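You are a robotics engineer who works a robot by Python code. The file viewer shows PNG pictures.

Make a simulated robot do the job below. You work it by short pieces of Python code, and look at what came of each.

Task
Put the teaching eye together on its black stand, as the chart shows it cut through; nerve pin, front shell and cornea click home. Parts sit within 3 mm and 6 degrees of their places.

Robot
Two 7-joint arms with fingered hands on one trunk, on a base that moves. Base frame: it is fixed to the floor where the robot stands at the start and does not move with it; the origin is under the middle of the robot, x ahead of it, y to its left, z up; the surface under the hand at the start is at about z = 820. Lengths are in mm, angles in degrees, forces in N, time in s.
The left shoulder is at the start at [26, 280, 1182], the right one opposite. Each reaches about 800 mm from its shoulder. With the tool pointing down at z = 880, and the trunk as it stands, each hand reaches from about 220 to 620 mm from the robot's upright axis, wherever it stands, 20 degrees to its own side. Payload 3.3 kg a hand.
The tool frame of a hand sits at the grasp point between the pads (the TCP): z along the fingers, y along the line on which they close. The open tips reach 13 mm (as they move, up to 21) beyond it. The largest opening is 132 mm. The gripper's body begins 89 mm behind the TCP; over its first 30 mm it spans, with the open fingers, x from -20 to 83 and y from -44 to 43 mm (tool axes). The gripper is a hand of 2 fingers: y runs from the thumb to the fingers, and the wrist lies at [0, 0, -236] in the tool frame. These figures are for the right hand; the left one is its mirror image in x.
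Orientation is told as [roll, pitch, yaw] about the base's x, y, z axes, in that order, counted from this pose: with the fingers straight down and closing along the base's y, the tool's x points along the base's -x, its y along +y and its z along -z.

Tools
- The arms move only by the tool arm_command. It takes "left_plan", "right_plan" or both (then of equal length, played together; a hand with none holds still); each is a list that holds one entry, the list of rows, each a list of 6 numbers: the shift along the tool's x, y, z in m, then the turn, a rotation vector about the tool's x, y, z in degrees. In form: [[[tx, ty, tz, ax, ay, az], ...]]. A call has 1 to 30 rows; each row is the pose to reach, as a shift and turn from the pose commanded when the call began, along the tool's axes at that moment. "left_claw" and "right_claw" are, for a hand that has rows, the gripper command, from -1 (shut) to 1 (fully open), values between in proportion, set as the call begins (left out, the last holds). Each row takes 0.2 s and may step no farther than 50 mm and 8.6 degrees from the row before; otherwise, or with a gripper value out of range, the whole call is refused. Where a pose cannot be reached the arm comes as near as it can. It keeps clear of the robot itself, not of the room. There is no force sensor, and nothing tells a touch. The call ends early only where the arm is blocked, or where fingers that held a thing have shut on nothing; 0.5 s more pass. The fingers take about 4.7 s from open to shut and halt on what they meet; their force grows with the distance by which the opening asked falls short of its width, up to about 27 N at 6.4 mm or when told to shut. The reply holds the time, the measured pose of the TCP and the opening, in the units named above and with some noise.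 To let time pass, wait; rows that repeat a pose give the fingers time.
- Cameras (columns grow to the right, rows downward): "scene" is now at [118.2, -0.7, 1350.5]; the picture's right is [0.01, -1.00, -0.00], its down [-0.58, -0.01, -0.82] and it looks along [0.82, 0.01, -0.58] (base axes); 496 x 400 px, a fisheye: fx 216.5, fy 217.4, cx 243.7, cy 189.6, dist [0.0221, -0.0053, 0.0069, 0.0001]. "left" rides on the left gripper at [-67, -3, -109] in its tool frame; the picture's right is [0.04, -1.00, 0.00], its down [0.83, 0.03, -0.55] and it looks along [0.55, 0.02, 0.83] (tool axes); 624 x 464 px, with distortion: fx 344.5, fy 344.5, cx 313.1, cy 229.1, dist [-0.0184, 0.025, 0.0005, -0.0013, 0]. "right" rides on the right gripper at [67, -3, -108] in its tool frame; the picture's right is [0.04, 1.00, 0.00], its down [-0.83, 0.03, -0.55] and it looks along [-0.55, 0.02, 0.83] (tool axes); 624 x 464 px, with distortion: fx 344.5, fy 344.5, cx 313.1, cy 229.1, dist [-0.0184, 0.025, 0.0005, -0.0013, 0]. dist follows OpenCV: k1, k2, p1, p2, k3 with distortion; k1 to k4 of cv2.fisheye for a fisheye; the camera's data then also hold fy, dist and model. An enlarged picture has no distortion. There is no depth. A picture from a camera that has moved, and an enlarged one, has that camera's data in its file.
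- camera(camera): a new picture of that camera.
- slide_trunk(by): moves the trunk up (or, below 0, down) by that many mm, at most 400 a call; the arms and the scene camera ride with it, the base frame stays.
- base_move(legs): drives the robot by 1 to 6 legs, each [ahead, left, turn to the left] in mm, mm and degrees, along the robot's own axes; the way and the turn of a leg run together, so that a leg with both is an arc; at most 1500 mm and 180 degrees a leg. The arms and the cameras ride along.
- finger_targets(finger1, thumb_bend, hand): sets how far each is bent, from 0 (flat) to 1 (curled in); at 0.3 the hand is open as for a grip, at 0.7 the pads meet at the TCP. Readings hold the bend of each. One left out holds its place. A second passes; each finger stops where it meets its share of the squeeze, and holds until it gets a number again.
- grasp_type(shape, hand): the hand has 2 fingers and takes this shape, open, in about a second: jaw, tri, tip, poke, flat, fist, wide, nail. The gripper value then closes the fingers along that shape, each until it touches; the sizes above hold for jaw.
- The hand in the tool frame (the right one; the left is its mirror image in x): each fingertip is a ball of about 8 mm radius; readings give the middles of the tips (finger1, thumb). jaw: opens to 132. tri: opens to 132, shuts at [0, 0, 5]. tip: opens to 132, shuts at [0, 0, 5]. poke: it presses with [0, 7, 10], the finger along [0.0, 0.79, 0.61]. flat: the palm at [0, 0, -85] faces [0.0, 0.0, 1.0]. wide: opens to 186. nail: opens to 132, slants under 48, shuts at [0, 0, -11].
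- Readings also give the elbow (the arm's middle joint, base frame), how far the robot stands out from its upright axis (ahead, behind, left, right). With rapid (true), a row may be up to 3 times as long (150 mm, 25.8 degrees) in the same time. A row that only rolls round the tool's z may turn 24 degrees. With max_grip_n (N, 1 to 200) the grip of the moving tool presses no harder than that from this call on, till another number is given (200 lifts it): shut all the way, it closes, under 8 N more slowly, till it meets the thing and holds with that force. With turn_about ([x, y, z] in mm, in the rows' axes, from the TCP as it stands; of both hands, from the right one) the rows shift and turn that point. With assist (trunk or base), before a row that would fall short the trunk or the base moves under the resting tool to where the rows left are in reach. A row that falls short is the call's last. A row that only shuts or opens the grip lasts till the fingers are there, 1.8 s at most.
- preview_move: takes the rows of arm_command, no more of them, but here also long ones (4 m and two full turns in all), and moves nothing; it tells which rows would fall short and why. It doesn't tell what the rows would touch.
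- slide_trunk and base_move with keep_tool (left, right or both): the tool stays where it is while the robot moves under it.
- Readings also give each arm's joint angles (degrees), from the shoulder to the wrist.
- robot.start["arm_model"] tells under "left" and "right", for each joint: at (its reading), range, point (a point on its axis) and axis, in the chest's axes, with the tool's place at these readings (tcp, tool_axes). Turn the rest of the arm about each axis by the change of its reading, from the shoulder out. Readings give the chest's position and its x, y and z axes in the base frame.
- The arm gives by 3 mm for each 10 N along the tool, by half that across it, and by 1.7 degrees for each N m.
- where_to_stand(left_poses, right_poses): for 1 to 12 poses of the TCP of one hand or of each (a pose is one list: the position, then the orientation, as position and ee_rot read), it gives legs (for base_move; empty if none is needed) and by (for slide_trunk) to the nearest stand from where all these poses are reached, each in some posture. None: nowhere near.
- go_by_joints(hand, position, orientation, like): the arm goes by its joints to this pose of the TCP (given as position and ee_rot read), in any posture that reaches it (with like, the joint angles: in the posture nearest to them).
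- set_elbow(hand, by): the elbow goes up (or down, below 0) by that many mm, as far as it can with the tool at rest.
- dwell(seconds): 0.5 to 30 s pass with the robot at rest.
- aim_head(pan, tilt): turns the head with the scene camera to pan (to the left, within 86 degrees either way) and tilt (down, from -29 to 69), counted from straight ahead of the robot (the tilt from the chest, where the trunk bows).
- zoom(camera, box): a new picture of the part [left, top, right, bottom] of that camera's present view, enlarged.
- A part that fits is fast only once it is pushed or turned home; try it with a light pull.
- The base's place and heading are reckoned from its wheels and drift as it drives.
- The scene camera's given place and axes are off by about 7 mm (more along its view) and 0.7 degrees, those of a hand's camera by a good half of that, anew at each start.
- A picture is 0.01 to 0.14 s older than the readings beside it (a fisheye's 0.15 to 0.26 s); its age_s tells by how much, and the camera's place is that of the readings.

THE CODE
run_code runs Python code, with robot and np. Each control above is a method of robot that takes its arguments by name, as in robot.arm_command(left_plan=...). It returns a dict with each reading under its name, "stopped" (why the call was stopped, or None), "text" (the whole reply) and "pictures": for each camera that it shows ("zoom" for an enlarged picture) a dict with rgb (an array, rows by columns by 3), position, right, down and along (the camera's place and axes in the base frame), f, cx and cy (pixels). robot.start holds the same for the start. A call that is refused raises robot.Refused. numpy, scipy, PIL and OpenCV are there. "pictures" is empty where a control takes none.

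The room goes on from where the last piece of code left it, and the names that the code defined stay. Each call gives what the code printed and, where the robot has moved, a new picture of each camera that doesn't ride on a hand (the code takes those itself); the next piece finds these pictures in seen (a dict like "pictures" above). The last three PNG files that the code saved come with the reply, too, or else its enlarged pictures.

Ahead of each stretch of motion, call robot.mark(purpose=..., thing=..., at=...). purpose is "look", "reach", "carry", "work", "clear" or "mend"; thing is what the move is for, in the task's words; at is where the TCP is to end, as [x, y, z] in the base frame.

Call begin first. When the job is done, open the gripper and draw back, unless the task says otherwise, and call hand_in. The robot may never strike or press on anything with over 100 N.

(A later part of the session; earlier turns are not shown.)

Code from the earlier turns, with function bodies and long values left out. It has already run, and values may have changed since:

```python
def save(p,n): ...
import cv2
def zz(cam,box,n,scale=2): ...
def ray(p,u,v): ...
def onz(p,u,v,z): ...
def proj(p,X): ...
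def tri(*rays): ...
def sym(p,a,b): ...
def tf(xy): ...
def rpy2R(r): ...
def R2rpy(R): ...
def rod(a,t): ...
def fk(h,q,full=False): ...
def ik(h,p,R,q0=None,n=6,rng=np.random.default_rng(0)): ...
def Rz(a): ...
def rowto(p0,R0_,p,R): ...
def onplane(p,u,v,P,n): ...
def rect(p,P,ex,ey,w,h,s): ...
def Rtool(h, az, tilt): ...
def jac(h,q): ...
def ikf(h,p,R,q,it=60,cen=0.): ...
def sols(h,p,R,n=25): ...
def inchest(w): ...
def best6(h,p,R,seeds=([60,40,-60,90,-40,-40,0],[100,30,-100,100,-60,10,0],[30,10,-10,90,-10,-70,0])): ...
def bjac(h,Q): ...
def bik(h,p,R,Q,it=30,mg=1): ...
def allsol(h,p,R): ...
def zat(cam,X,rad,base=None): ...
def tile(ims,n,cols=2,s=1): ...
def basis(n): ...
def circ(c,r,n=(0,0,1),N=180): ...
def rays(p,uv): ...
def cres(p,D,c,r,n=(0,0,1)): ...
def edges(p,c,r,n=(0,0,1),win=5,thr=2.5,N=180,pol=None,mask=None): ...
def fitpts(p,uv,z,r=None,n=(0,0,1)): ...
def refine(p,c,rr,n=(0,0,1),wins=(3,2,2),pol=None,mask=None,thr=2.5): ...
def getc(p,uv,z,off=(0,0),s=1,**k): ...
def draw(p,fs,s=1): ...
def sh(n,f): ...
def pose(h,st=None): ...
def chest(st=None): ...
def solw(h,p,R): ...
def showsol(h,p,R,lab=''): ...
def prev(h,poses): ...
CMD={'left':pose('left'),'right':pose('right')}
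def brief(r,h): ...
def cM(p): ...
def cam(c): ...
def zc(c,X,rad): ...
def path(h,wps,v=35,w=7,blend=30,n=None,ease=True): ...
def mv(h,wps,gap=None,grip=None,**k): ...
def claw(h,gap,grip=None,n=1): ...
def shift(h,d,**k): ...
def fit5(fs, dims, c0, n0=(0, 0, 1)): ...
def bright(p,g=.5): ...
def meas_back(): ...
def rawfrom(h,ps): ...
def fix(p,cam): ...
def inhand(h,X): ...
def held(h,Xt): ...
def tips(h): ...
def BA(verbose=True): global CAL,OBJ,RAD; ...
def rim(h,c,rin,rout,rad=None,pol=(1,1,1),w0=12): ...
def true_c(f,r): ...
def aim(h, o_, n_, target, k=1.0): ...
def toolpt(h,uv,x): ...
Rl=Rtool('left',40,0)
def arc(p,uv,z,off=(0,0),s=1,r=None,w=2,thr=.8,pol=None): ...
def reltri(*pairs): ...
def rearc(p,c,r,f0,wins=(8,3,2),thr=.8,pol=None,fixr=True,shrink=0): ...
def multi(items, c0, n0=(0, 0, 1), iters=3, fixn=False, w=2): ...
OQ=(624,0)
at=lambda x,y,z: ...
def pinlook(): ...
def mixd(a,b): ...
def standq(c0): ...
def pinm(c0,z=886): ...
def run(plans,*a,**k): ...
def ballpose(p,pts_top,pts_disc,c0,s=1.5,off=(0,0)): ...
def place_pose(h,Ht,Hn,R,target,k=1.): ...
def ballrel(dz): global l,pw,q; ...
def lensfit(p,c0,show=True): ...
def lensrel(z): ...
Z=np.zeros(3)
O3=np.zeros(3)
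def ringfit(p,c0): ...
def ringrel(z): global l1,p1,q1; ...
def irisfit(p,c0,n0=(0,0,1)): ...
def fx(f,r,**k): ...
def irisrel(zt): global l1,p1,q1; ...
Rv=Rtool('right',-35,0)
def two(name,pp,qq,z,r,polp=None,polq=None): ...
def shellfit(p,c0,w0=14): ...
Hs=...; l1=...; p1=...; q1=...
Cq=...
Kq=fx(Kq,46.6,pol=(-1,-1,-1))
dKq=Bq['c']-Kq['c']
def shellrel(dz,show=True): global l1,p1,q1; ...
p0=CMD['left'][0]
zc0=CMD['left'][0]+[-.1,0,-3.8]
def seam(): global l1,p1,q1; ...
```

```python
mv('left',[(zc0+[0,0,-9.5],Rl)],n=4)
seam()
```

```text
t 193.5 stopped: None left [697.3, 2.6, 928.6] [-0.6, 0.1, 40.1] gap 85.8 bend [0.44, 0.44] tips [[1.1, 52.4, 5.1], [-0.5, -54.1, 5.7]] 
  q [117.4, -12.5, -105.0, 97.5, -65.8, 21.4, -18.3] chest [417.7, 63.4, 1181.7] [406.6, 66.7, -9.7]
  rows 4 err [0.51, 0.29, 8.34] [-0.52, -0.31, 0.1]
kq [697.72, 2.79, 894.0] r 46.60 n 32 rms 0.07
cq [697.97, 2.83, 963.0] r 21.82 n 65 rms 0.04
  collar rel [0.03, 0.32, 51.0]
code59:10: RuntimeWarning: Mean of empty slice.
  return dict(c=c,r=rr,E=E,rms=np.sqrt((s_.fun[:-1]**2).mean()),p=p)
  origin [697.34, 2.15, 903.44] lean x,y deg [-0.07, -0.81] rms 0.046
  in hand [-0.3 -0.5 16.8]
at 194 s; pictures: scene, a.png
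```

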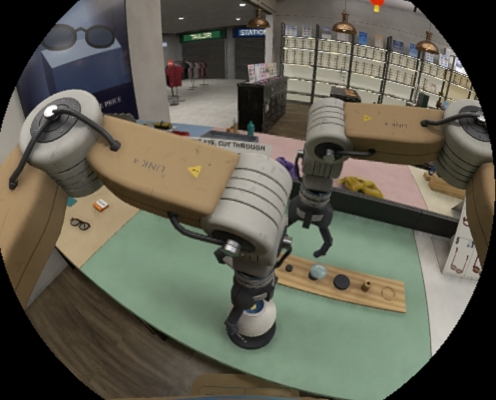

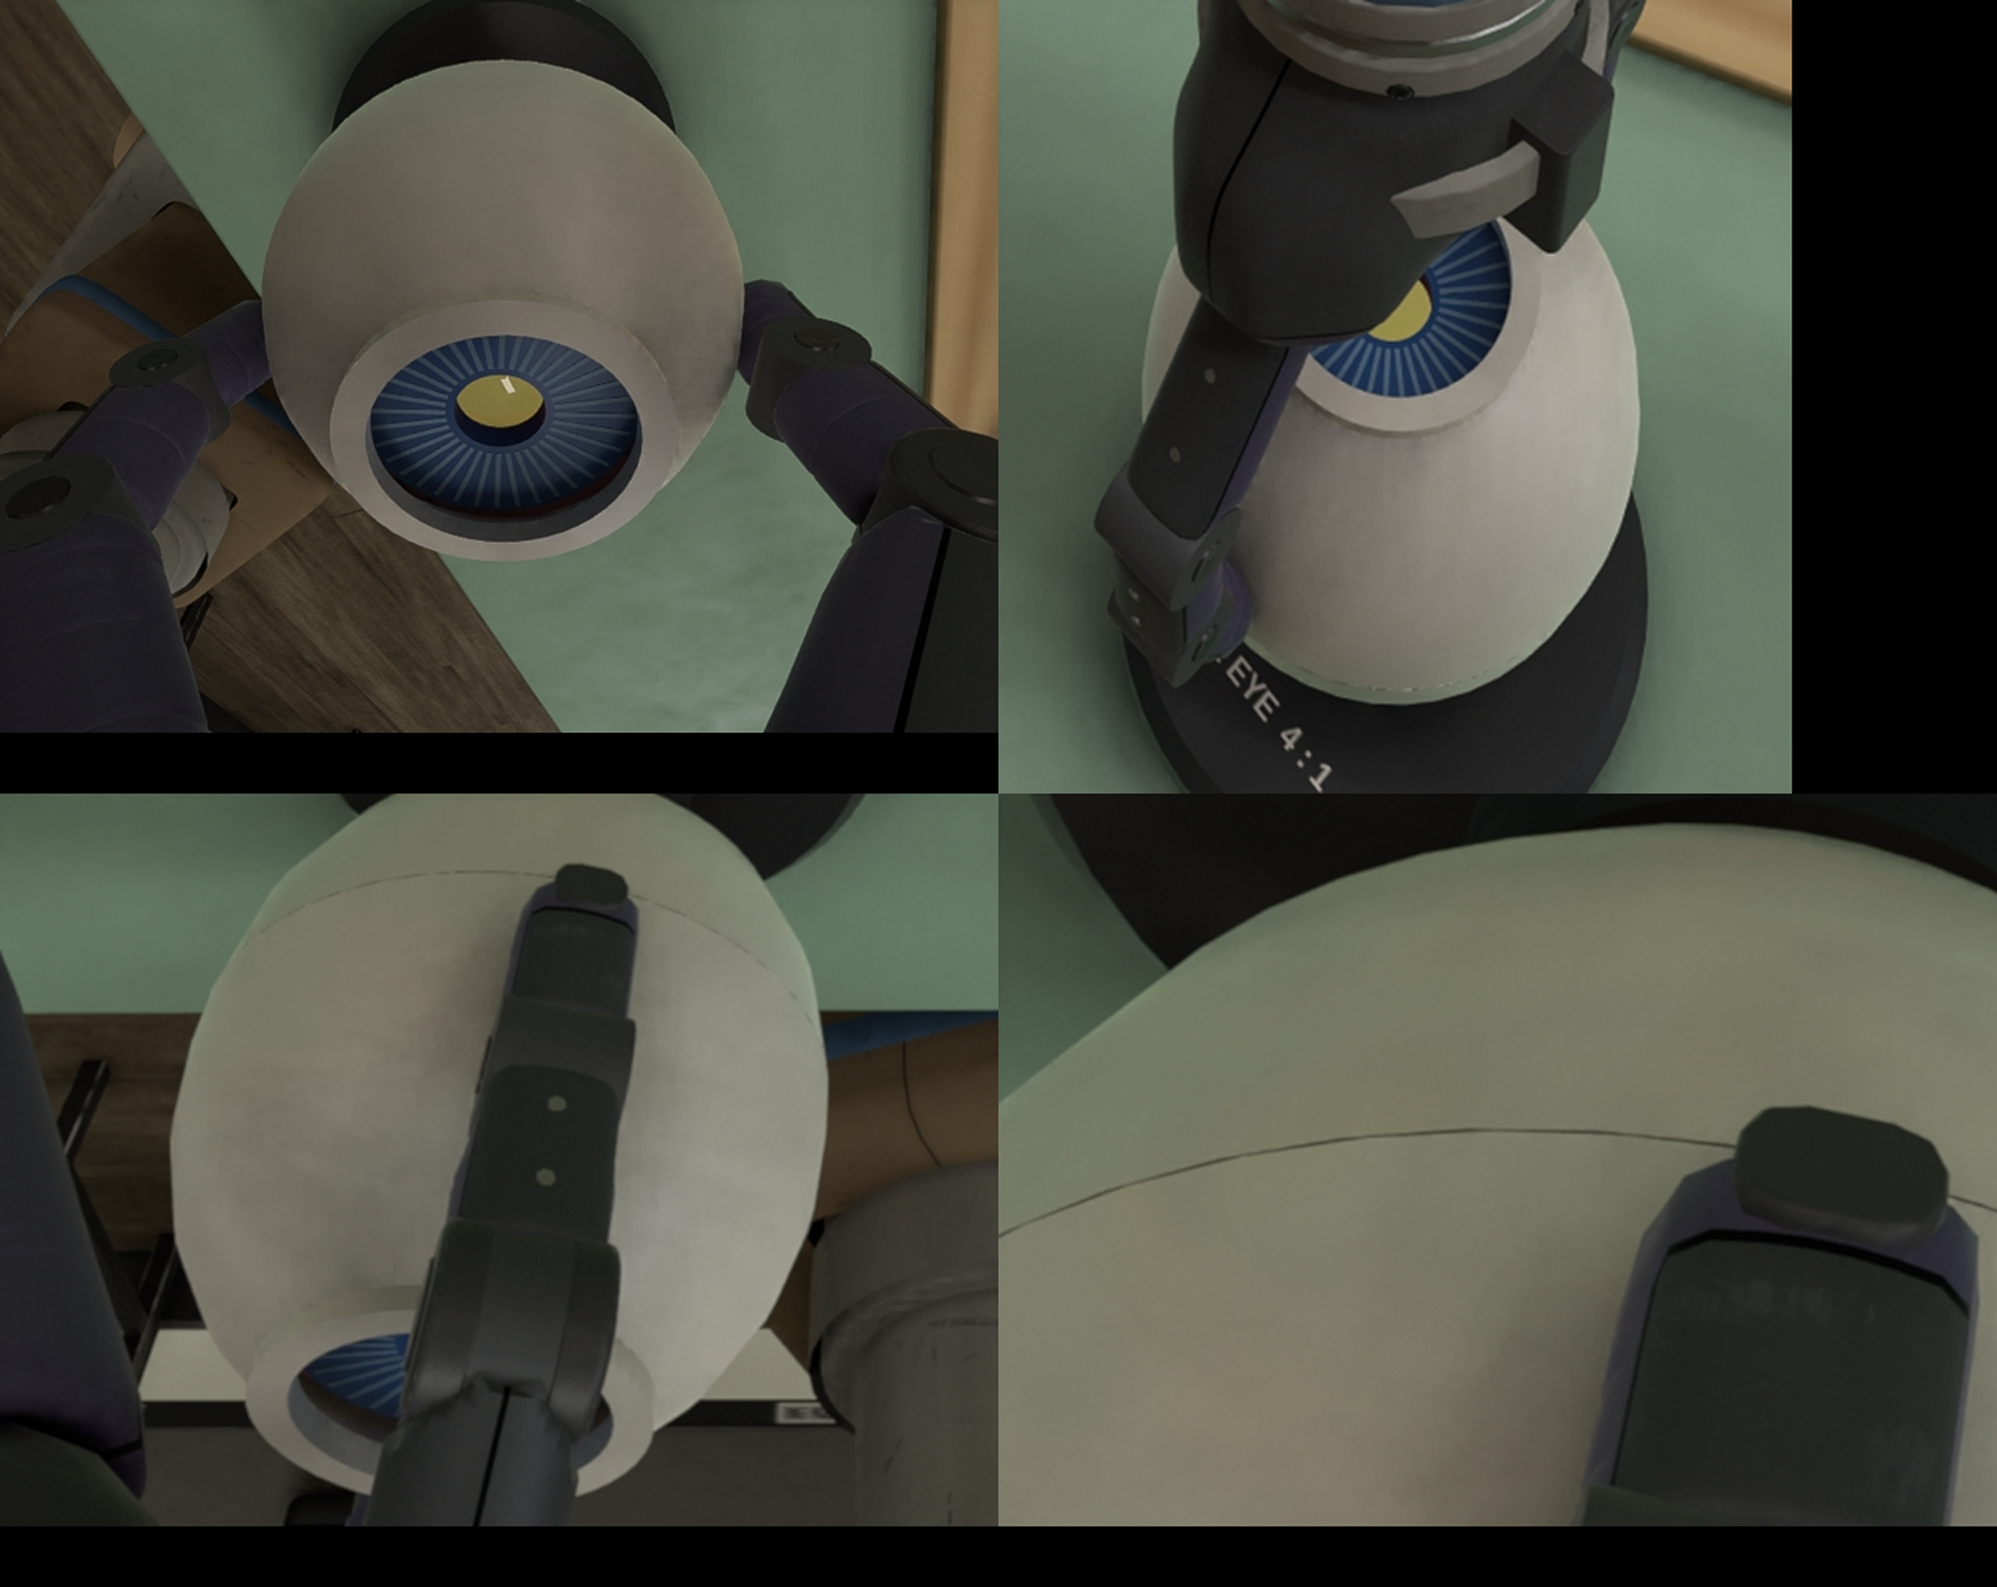

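```python
robot.mark(purpose='work',thing='front shell',at=[float(x) for x in zc0+[0,0,2.5]])
mv('left',[(zc0+[0,0,2.5],Rl)],n=5)
seam()
```

```text
t 194.7 stopped: None left [697.0, 3.9, 932.5] [-0.3, -0.1, 40.1] gap 85.3 bend [0.44, 0.44] tips [[0.4, 50.8, 4.5], [0.9, -54.6, 5.4]] 
  q [118.8, -12.6, -105.5, 98.1, -64.6, 22.6, -17.5] chest [418.5, 63.7, 1180.9] [406.6, 66.6, -9.7]
  rows 5 err [0.21, 1.59, 0.24] [-0.17, -0.27, 0.1]
kq [698.31, 2.75, 894.0] r 46.60 n 32 rms 0.09
cq [698.83, 2.83, 963.0] r 21.82 n 65 rms 0.03
  collar rel [0.29, 0.37, 51.0]
  origin [697.53, 1.79, 913.65] lean x,y deg [0.05, -0.42] rms 0.046
  in hand [-0.2 -0.9 18.6]
at 195 s; pictures: scene, a.png
```

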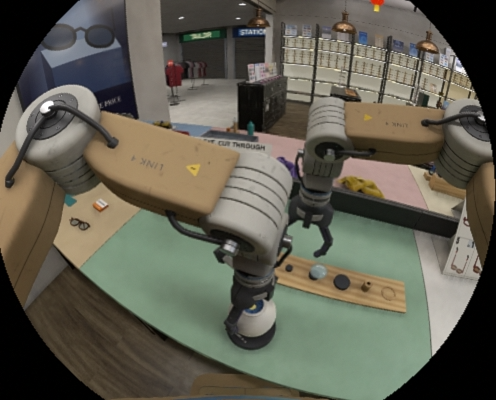

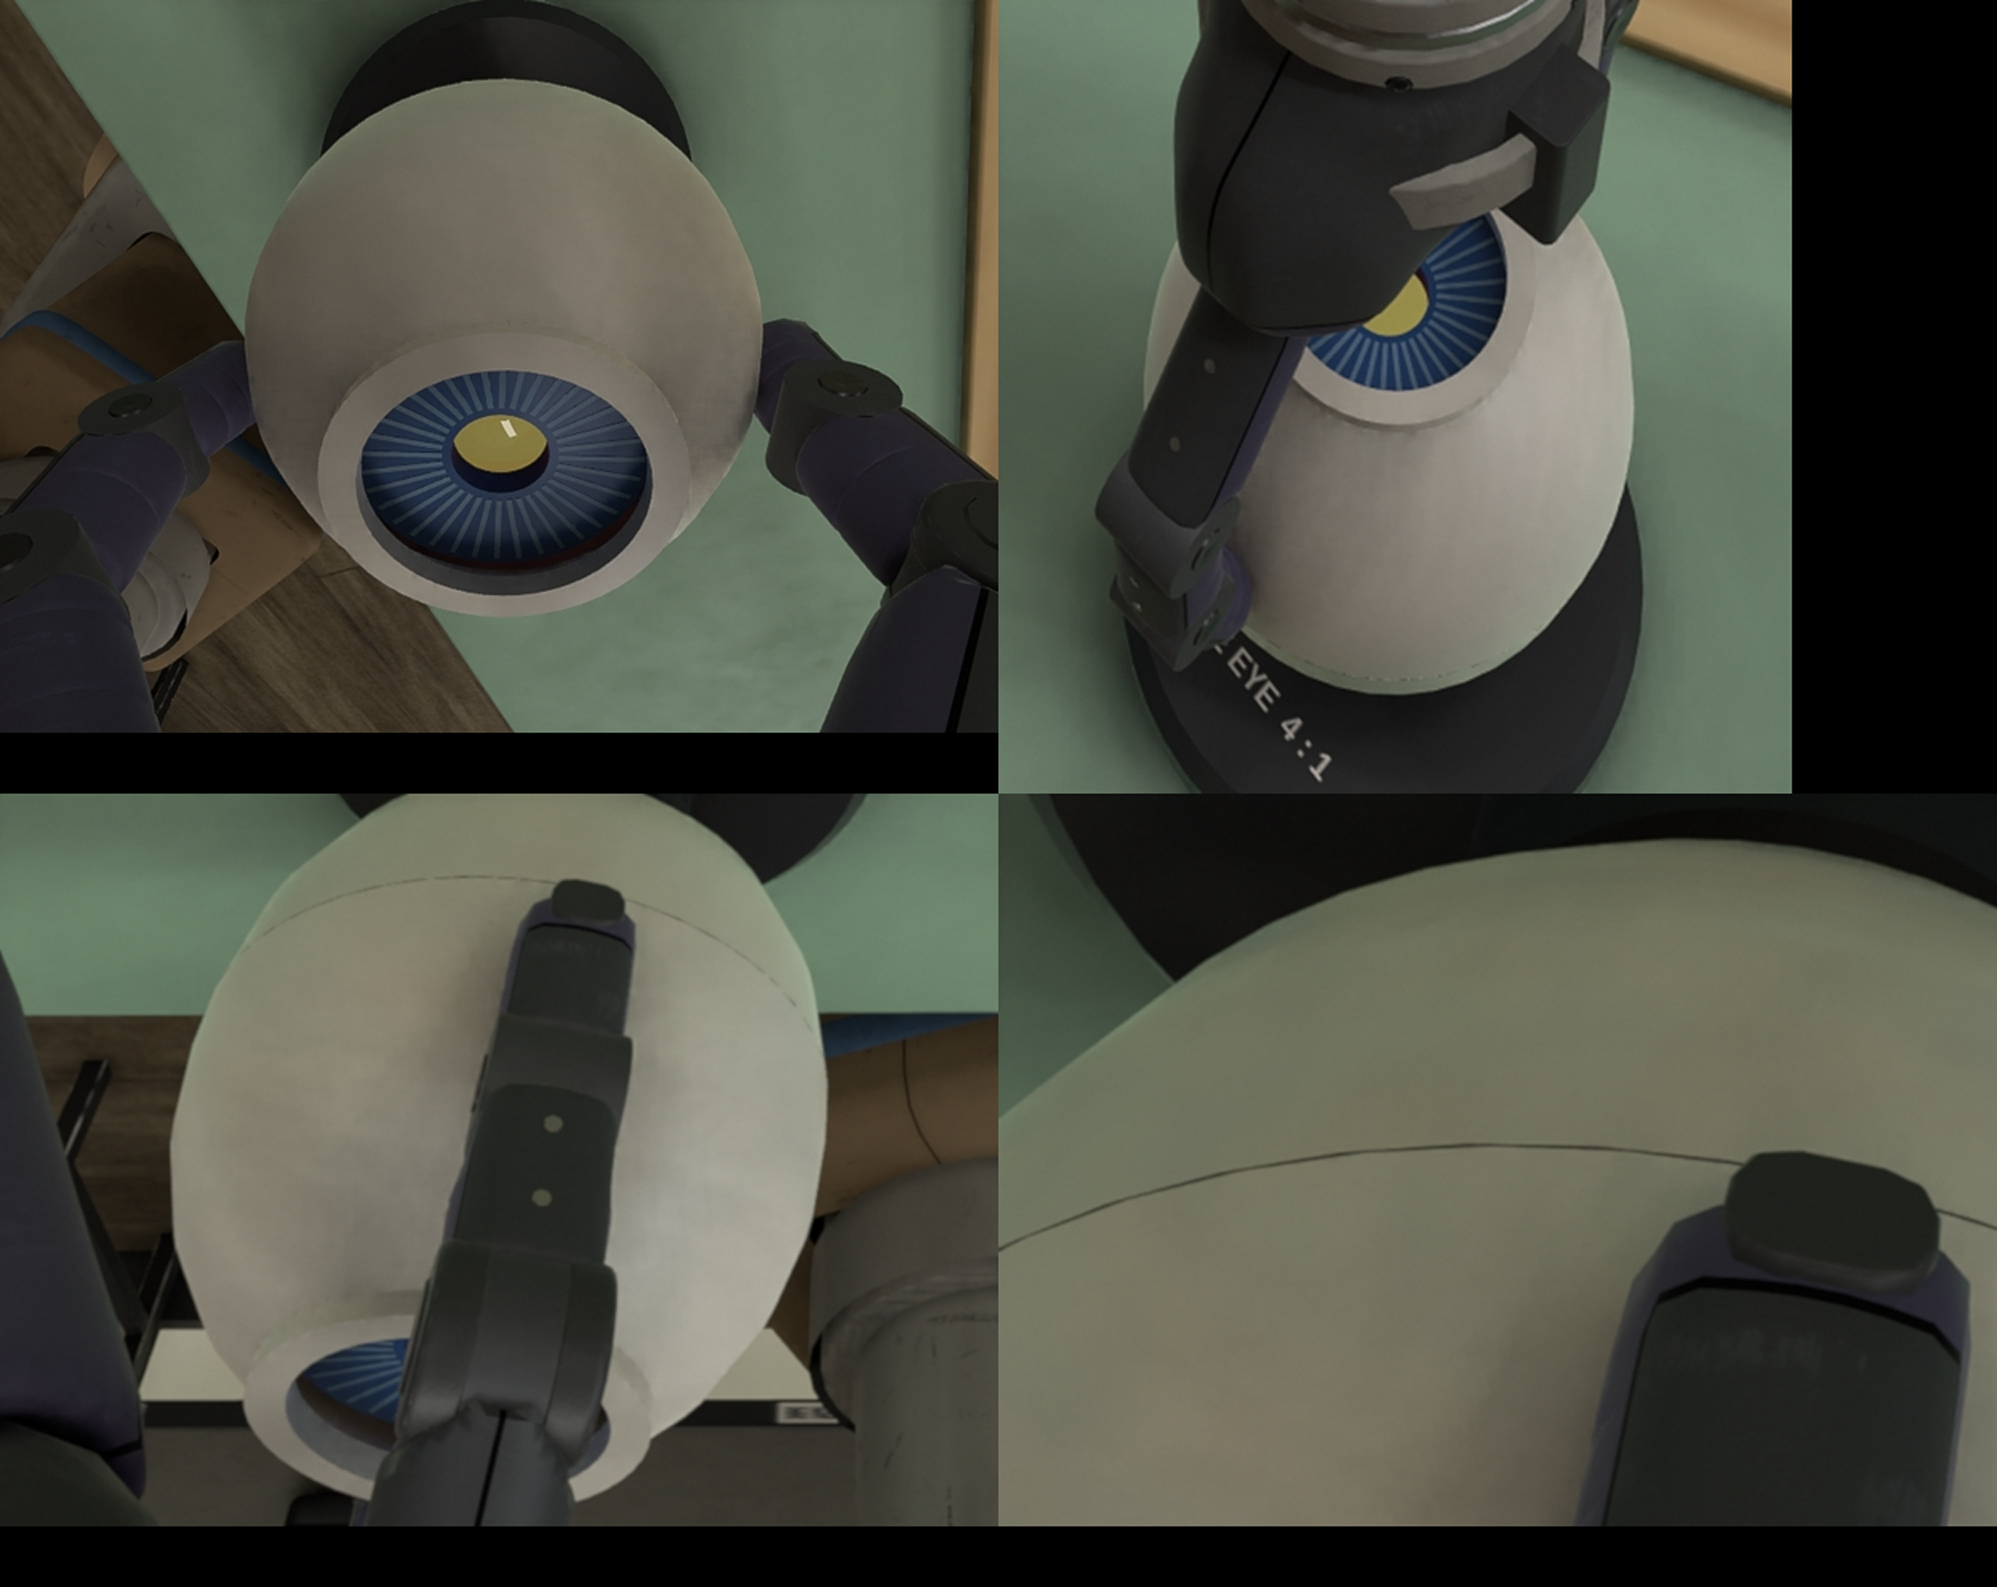

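```python
def standpics():
    return [fix(Z('right',BX1),'right'),fix(Z('scene',BX2),'scene')]
pf=cam('right'); sc=cam('scene')
u=proj(pf,[698.2,2.5,850])[0]; BX1=[u[0]-100,u[1]-80,u[0]+100,u[1]+69]
u=proj(sc,[660,15,835])[0]; BX2=[u[0]-25,u[1]-25,u[0]+25,u[1]+25]
up=standpics(); up3=p3
tile([bright(up[0]),bright(up[1])],'a.png',s=1.6); tile([bright(pf,.7)],'b.png',s=1.5)
```

```text
Traceback (most recent call last):
  File "code158", line 7, in <module>
    up=standpics(); up3=p3
                        ^^
NameError: name 'p3' is not defined
at 195 s; pictures: 992_zoom.png, 993_zoom.png
```

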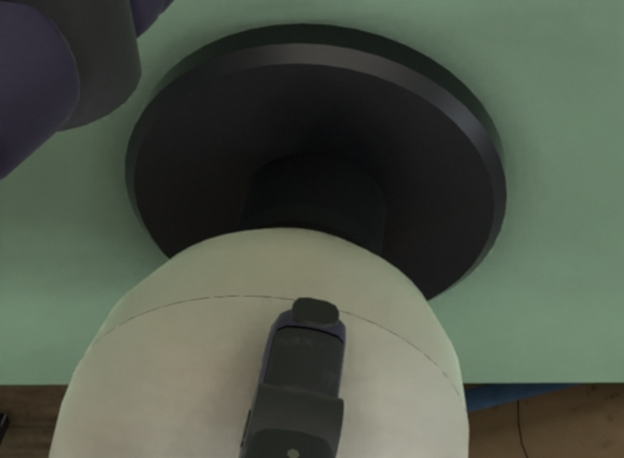

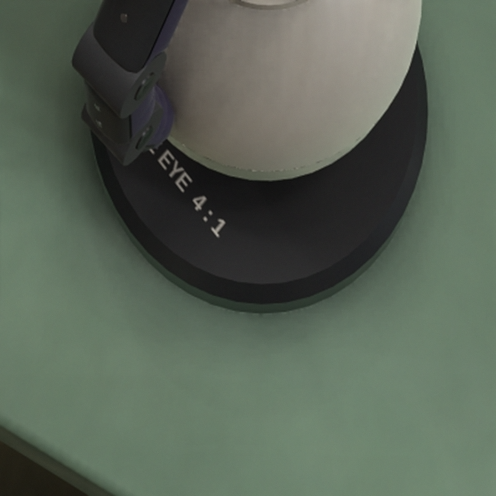

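```python
robot.mark(purpose='clear',thing='front shell',at=[float(x) for x in zc0])
mv('left',[(zc0,Rl)],n=2)
claw('left',114,grip=200)
dn=standpics()
def sft(A,B,box):
    a=cv2.cvtColor(np.asarray(A['rgb']).astype('uint8'),cv2.COLOR_RGB2GRAY).astype('float32')[box[1]:box[3],box[0]:box[2]]; b=cv2.cvtColor(np.asarray(B['rgb']).astype('uint8'),cv2.COLOR_RGB2GRAY).astype('float32')[box[1]:box[3],box[0]:box[2]]
    W=np.eye(2,3,dtype='float32'); _,W=cv2.findTransformECC(a,b,W,cv2.MOTION_TRANSLATION); return W[:,2].round(2).tolist()
for nm,bx in dict(stand=(170,10,520,140),back=(170,215,420,280),table=(480,365,624,395)).items():
    try: print(nm,sft(dn[0],up[0],bx))
    except Exception as e: print(nm,'fail')
seam()
```

```text
t 195.5 stopped: None left [696.9, 3.7, 932.0] [-0.3, -0.1, 40.1] gap 85.3 bend [0.44, 0.44] tips [[0.1, 51.3, 4.7], [0.0, -54.2, 5.3]] 
  q [118.7, -12.7, -105.6, 98.0, -64.6, 22.6, -17.6] chest [418.3, 63.9, 1181.2] [406.6, 66.7, -9.7]
  rows 2 err [0.11, 1.39, 2.24] [-0.17, -0.27, 0.1]
t 196.7 stopped: None left [697.0, 3.8, 932.9] [-0.3, -0.1, 40.1] gap 113.7 bend [0.35, 0.36] tips [[-0.8, 66.2, 5.8], [-0.6, -65.7, 4.6]] 
  q [118.8, -12.7, -105.5, 97.9, -64.6, 22.8, -17.7] chest [418.0, 64.0, 1181.2] [406.6, 66.6, -9.7]
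  rows 1 err [0.21, 1.49, 3.14] [-0.17, -0.27, 0.1]
stand [-0.009999999776482582, 0.9100000262260437]
back [-1.3899999856948853, 0.7599999904632568]
table [-0.2800000011920929, 0.5400000214576721]
kq [697.29, 2.83, 894.0] r 46.60 n 34 rms 0.08
cq [697.56, 2.91, 963.0] r 21.82 n 65 rms 0.04
  collar rel [0.04, 0.37, 51.0]
  origin [697.4, 1.84, 910.4] lean x,y deg [-0.3, -0.5] rms 0.048
  in hand [-0.2 -0.8 19.4]
at 197 s; pictures: scene, a.png
```

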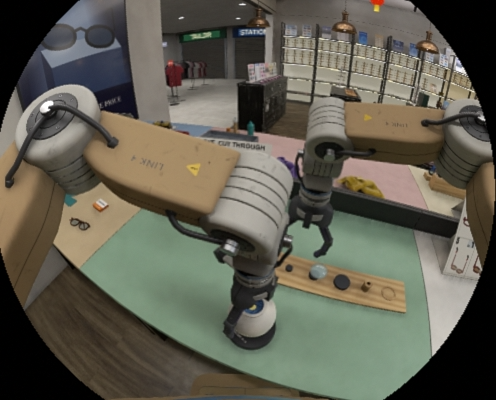

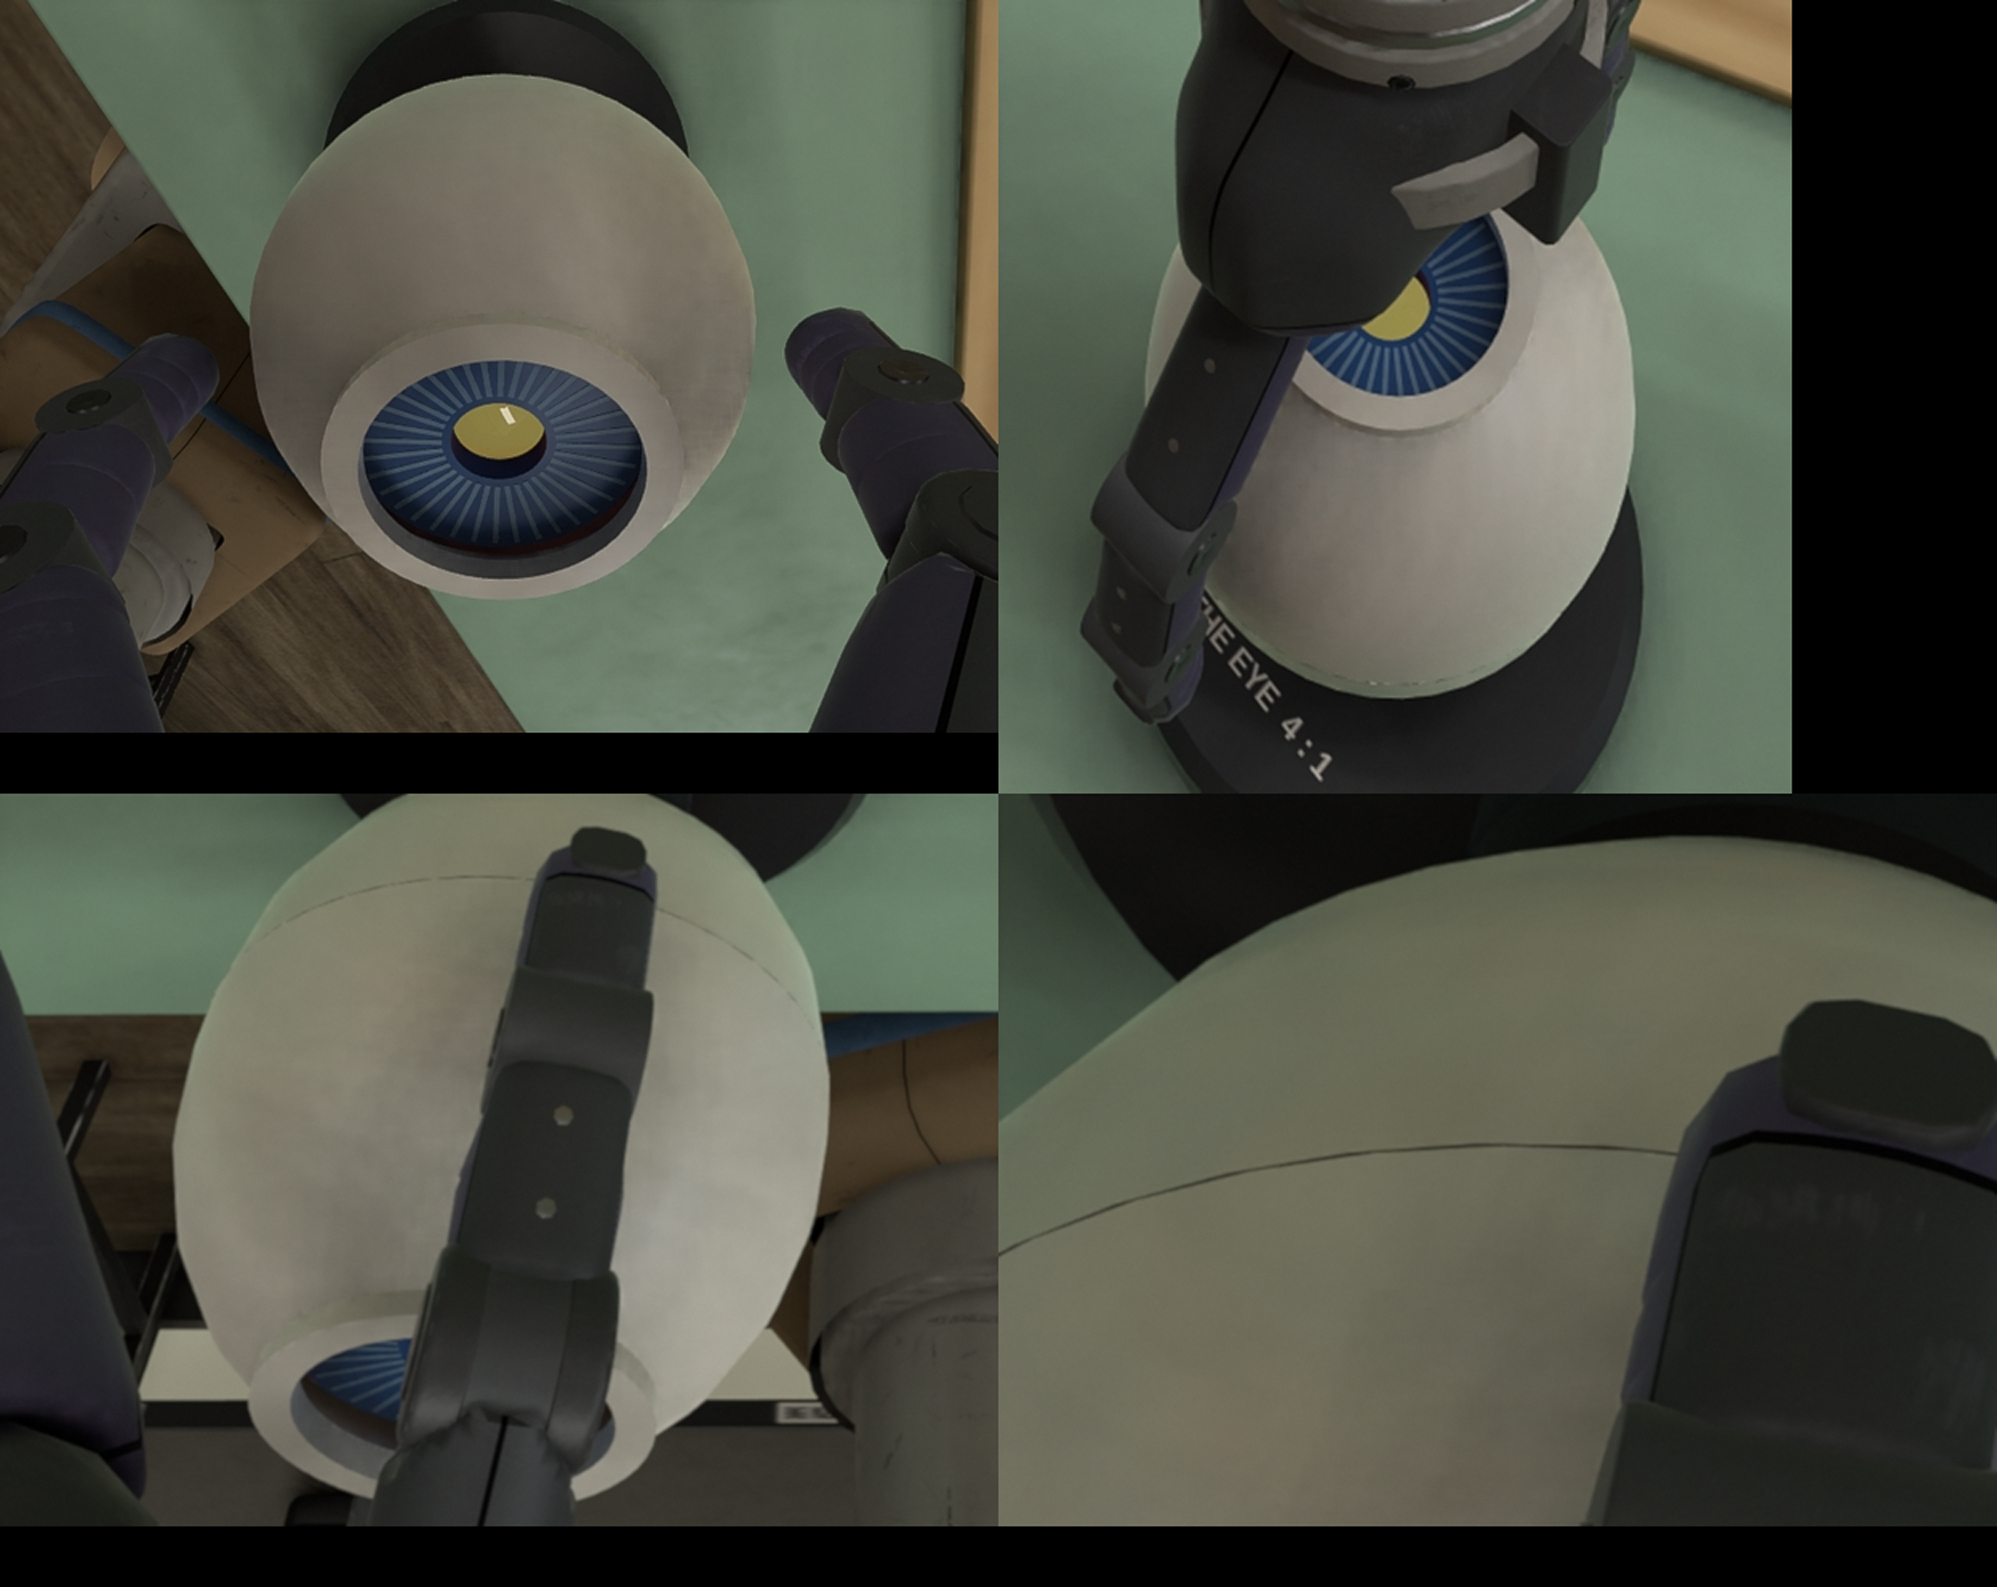

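```python
robot.mark(purpose='reach',thing='cornea',at=[810.2,-213.4,851.3])
pl=CMD['left'][0]
b=path('left',[([pl[0],pl[1],1000],Rl),([760,85,1000],Rl),([810,150,1000],Rl)],blend=[18,30],n=10)
a=path('right',[([810.2,-213.4,915],Rv),([810.2,-213.4,882],Rv)],blend=16,n=10)
run({'right':a,'left':b},{'right':None,'left':None})
p1=zc('right',[810.2,-213.4,848],40); q1=zc('scene',[810.2,-213.4,848],46)
tile([p1,q1],'a.png',s=1.6)
l2=zc('left',[698.2,2.5,930],56); q2=zc('scene',[698.2,2.5,930],62); tile([l2,q2],'b.png',s=1.6)
```

```text
t 199.7 stopped: None right [810.4, -212.6, 883.3] [0.0, -0.1, 145.0] gap 63.8 bend [0.51, 0.51] tips [[0.2, 40.1, 5.1], [0.0, -40.5, 5.1]] 
  q [110.6, 16.5, -123.0, 85.9, -63.8, 19.8, -86.5] chest [419.5, 63.8, 1182.0] [406.6, 66.7, -9.7]
  rows 10 err [0.2, 0.8, 1.3] [0.06, 0.08, 0.0]
t 199.7 stopped: None left [809.7, 151.6, 999.8] [-0.2, 0.1, 40.0] gap 114.0 bend [0.35, 0.36] tips [[-0.8, 66.2, 5.8], [-0.6, -65.7, 4.6]] 
  q [127.8, 15.7, -113.0, 102.8, -69.8, 30.6, -44.2] chest [419.5, 63.8, 1182.0] [406.6, 66.7, -9.7]
  rows 10 err [-0.3, 1.6, -0.2] [-0.22, -0.05, 0.0]
at 200 s; pictures: scene, a.png, b.png
```

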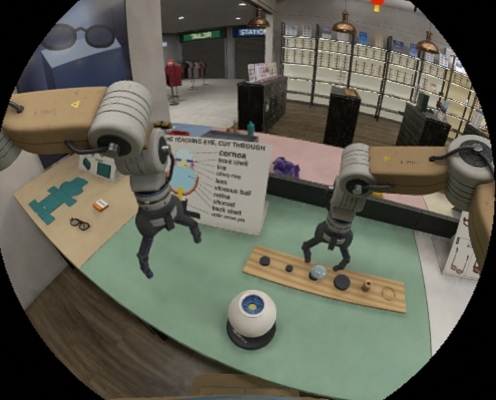

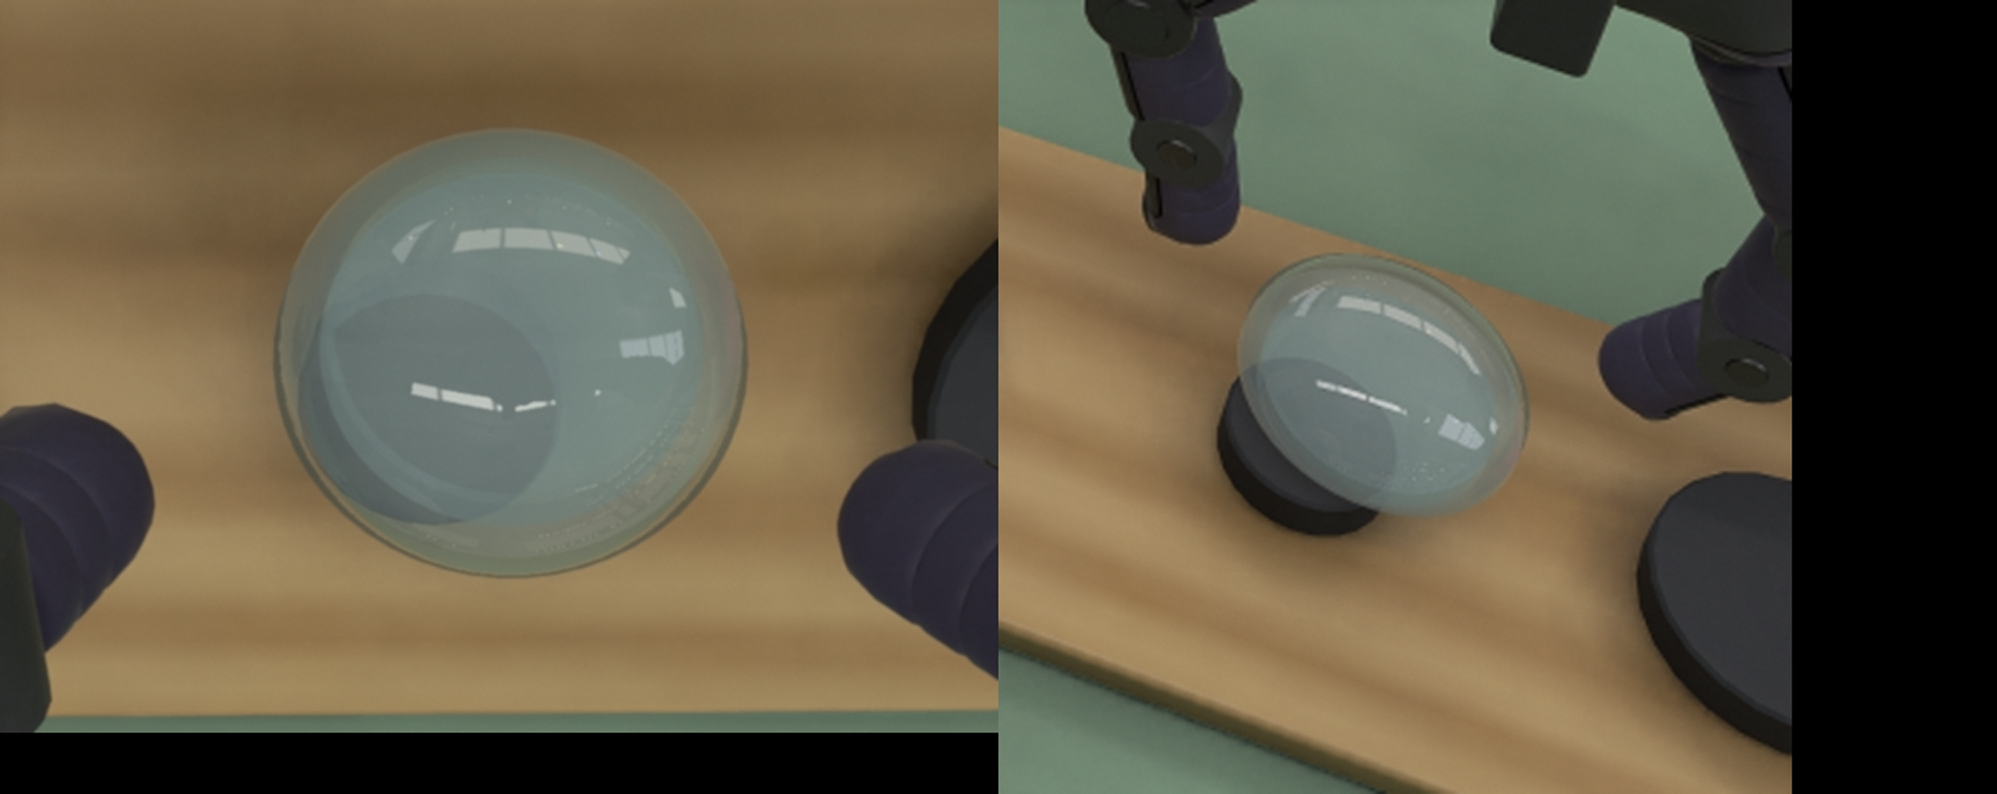

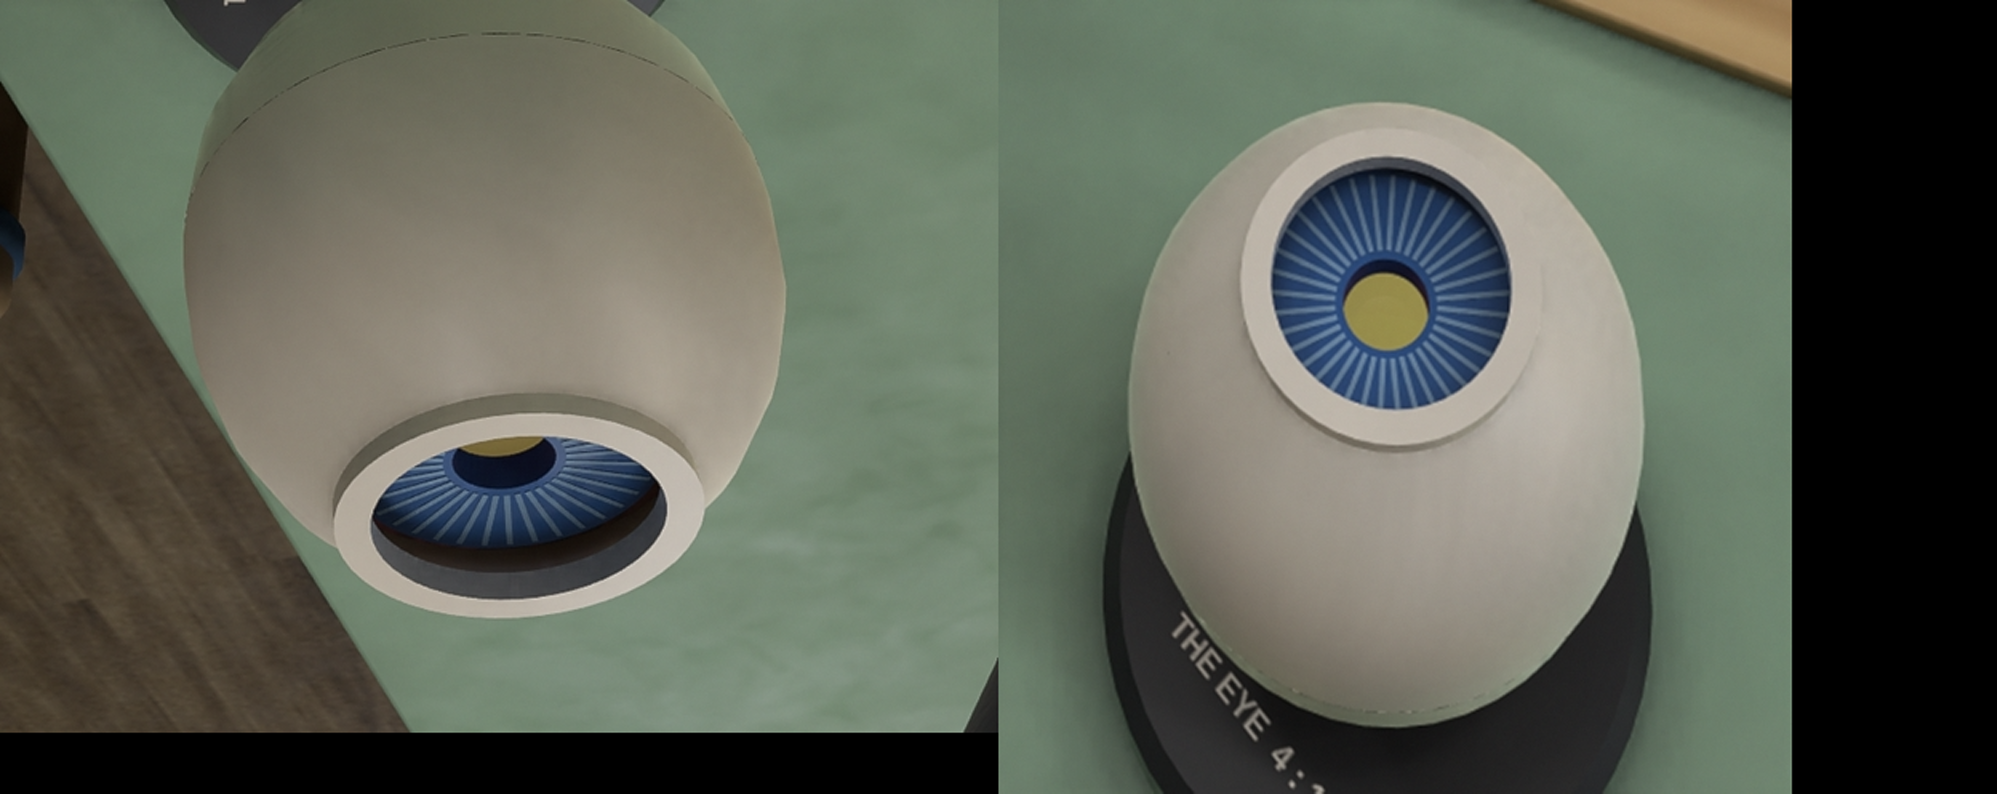

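```python
ca=arc(p1,[(300,255),(370,175),(510,128),(650,178),(718,255)],844,s=1.6,pol=(1,0,-1)); sh('flange bottom',ca); print(true_c(ca,26))
cb=arc(p1,[(285,440),(370,535),(510,577),(650,535),(738,430)],848.7,s=1.6,pol=(1,.5,0)); sh('flange top far',cb); print(true_c(cb,26))
cq_=arc(q1,[(1238,365),(1268,438),(1340,497),(1425,518),(1495,492),(1527,430)],844,off=OQ,s=1.6); sh('q',cq_)
reltri((fx(ca,26,pol=(1,0,-1)),O3),(fx(cq_,26),O3))
fit5([ca,cb],[(26,0),(26,4.7)],[810,-213,844])
ZC=963.0
Hq=getc(q2,[(1271,285),(1305,193),(1388,155),(1475,193),(1512,285),(1480,372),(1395,410),(1308,373)],ZC,off=OQ,s=1.6,pol=(1,1,1),wins=(2,2)); sh('hole q',Hq)
Hl=getc(l2,[(371,523),(420,462),(540,435),(630,455),(667,508),(620,573),(500,599),(410,578)],ZC,s=1.6,pol=(1,1,1),wins=(3,2,2)); sh('hole l',Hl)
reltri((Hq,O3),(Hl,O3)); fit5([Hq],[(21.82,0)],[698,2.5,963]); fit5([Hl],[(21.82,0)],[698,2.5,963])
tile([draw(p1,[ca,cb]),draw(q1,[cq_]),draw(l2,[Hl]),draw(q2,[Hq])],'a.png',s=1.3)
```

```text
flange bottom [810.25, -214.56, 844.0] r 25.77 n 61 rms 0.04
[ 809.8 -214.2  842.7]
flange top far [810.1, -214.41, 848.7] r 26.00 n 76 rms 0.03
[ 810.1 -214.4  848.7]
q [810.39, -213.49, 844.0] r 26.12 n 85 rms 0.16
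  rel [810.18, -213.97, 843.65] miss [0.47, 0.47]
  origin [809.96, -214.35, 843.73] lean x,y deg [0.0, -0.32] rms 0.040
hole q [697.73, 2.96, 963.0] r 21.83 n 180 rms 0.05
hole l [700.6, 4.93, 963.0] r 21.30 n 179 rms 0.18
  rel [698.56, 2.7, 961.22] miss [0.06, 0.06]
  origin [697.78, 2.94, 962.88] lean x,y deg [-0.15, 0.05] rms 0.051
  origin [698.48, 2.52, 961.16] lean x,y deg [-0.43, -0.61] rms 0.057
at 200 s; pictures: a.png
```

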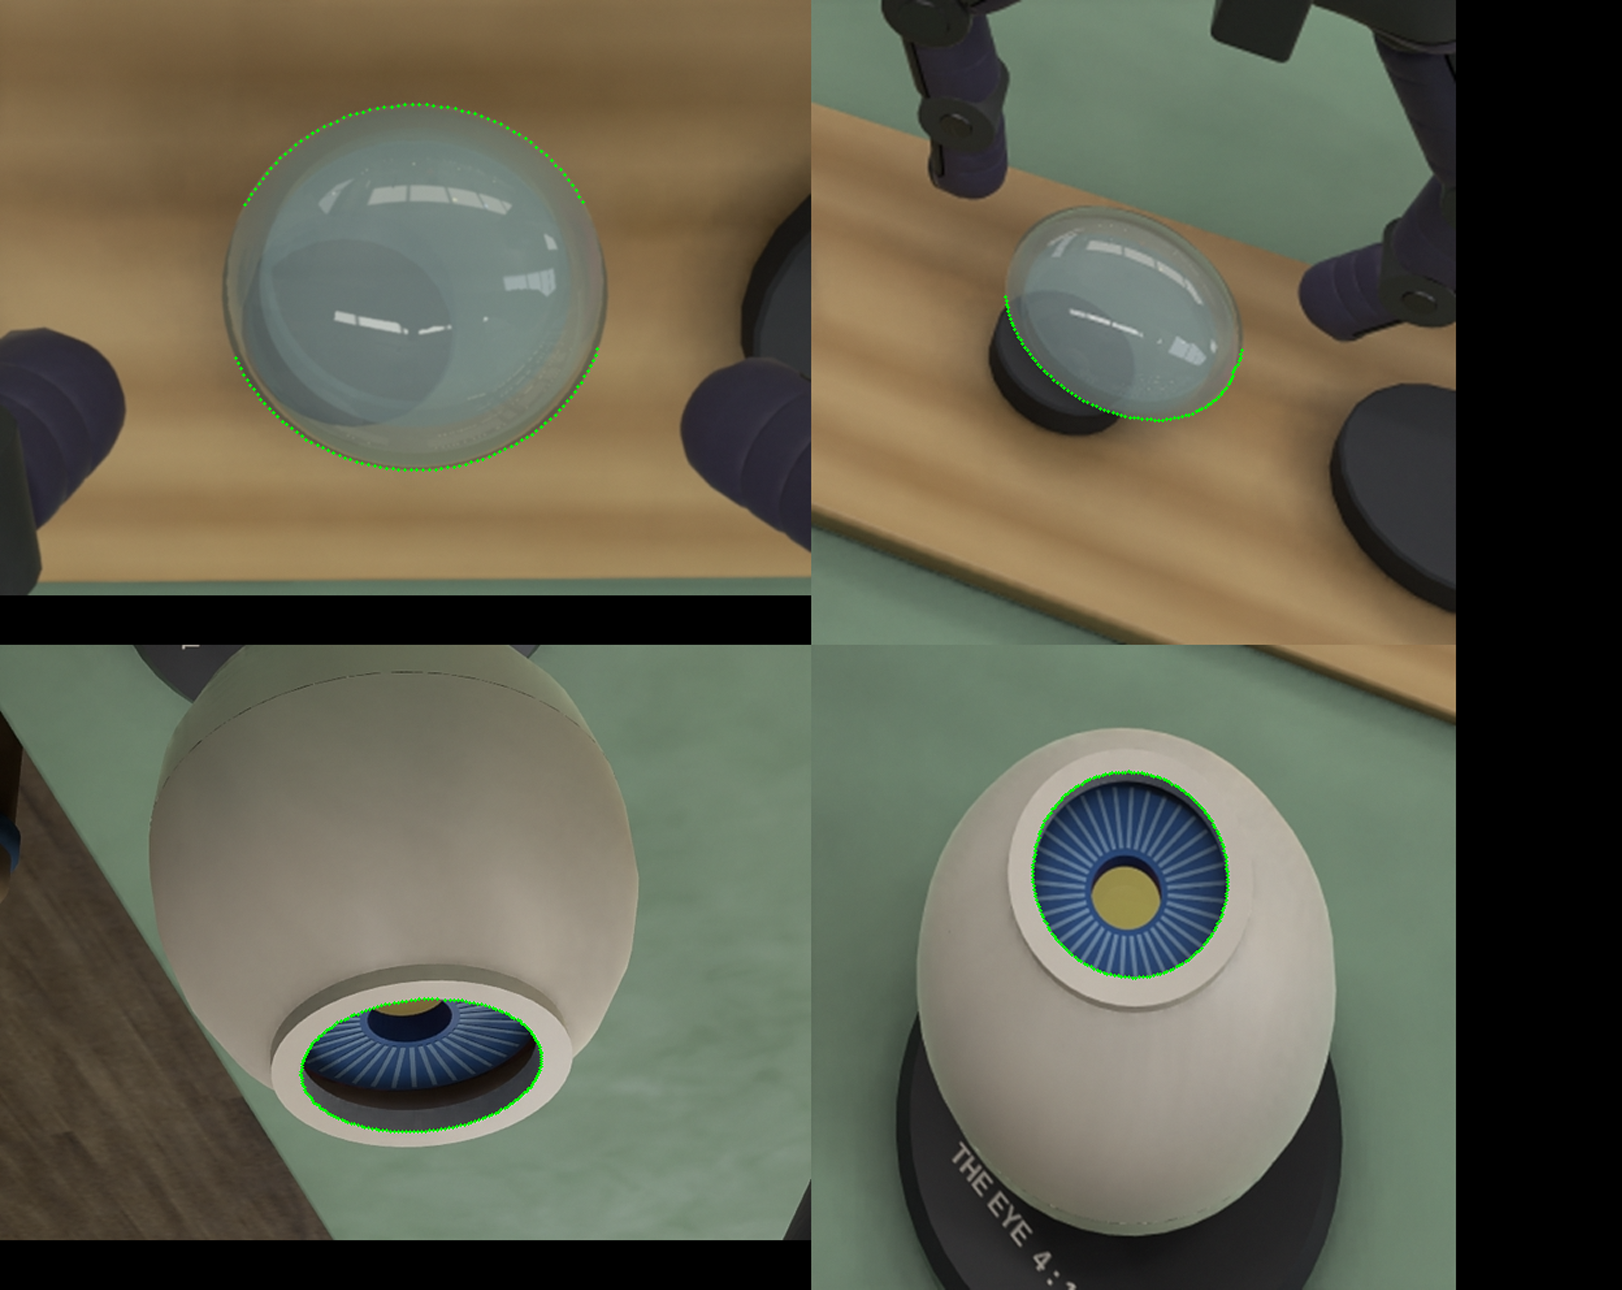

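```python
def corfit(p,c0,w=10):
    c0=np.array(c0,float)
    a=rearc(p,c0,26,ca,pol=(1,0,-1),wins=(w,4,2),shrink=.1); b=rearc(p,a['c']+[0,0,4.7],26,cb,pol=(1,.5,0),wins=(5,3,2),shrink=.35)
    o,n=fit5([a,b],[(26,0),(26,4.7)],c0); return o,n,[a,b]
robot.mark(purpose='reach',thing='cornea',at=[810.,-214.3,851.6])
mv('right',[([810.0,-214.3,851.6],Rv)],v=13,gap=60)
p1=zc('right',[810,-214.3,848],42); o,n,fs=corfit(p1,[810,-214.3,843.7]); T=tips('right'); d=T.mean(0)-o; print('tips rel',d)
q1=zc('scene',[810.2,-213.4,848],46)
tile([draw(p1,fs),q1],'a.png',s=1.6)
```

```text
t 200.9 stopped: None right [809.3, -213.7, 851.9] [0.0, -0.1, 145.1] gap 59.8 bend [0.52, 0.52] tips [[0.6, 39.0, 4.9], [-0.1, -38.0, 4.5]] 
  q [106.6, 16.2, -124.1, 84.7, -61.4, 16.8, -86.8] chest [419.5, 63.8, 1182.0] [406.6, 66.6, -9.7]
  rows 4 err [-0.7, 0.6, 0.3] [0.06, 0.08, 0.1]
  origin [810.61, -213.83, 843.59] lean x,y deg [1.33, -1.11] rms 0.081
tips rel [-0.7 -1.   3.3]
at 201 s; pictures: scene, a.png
```

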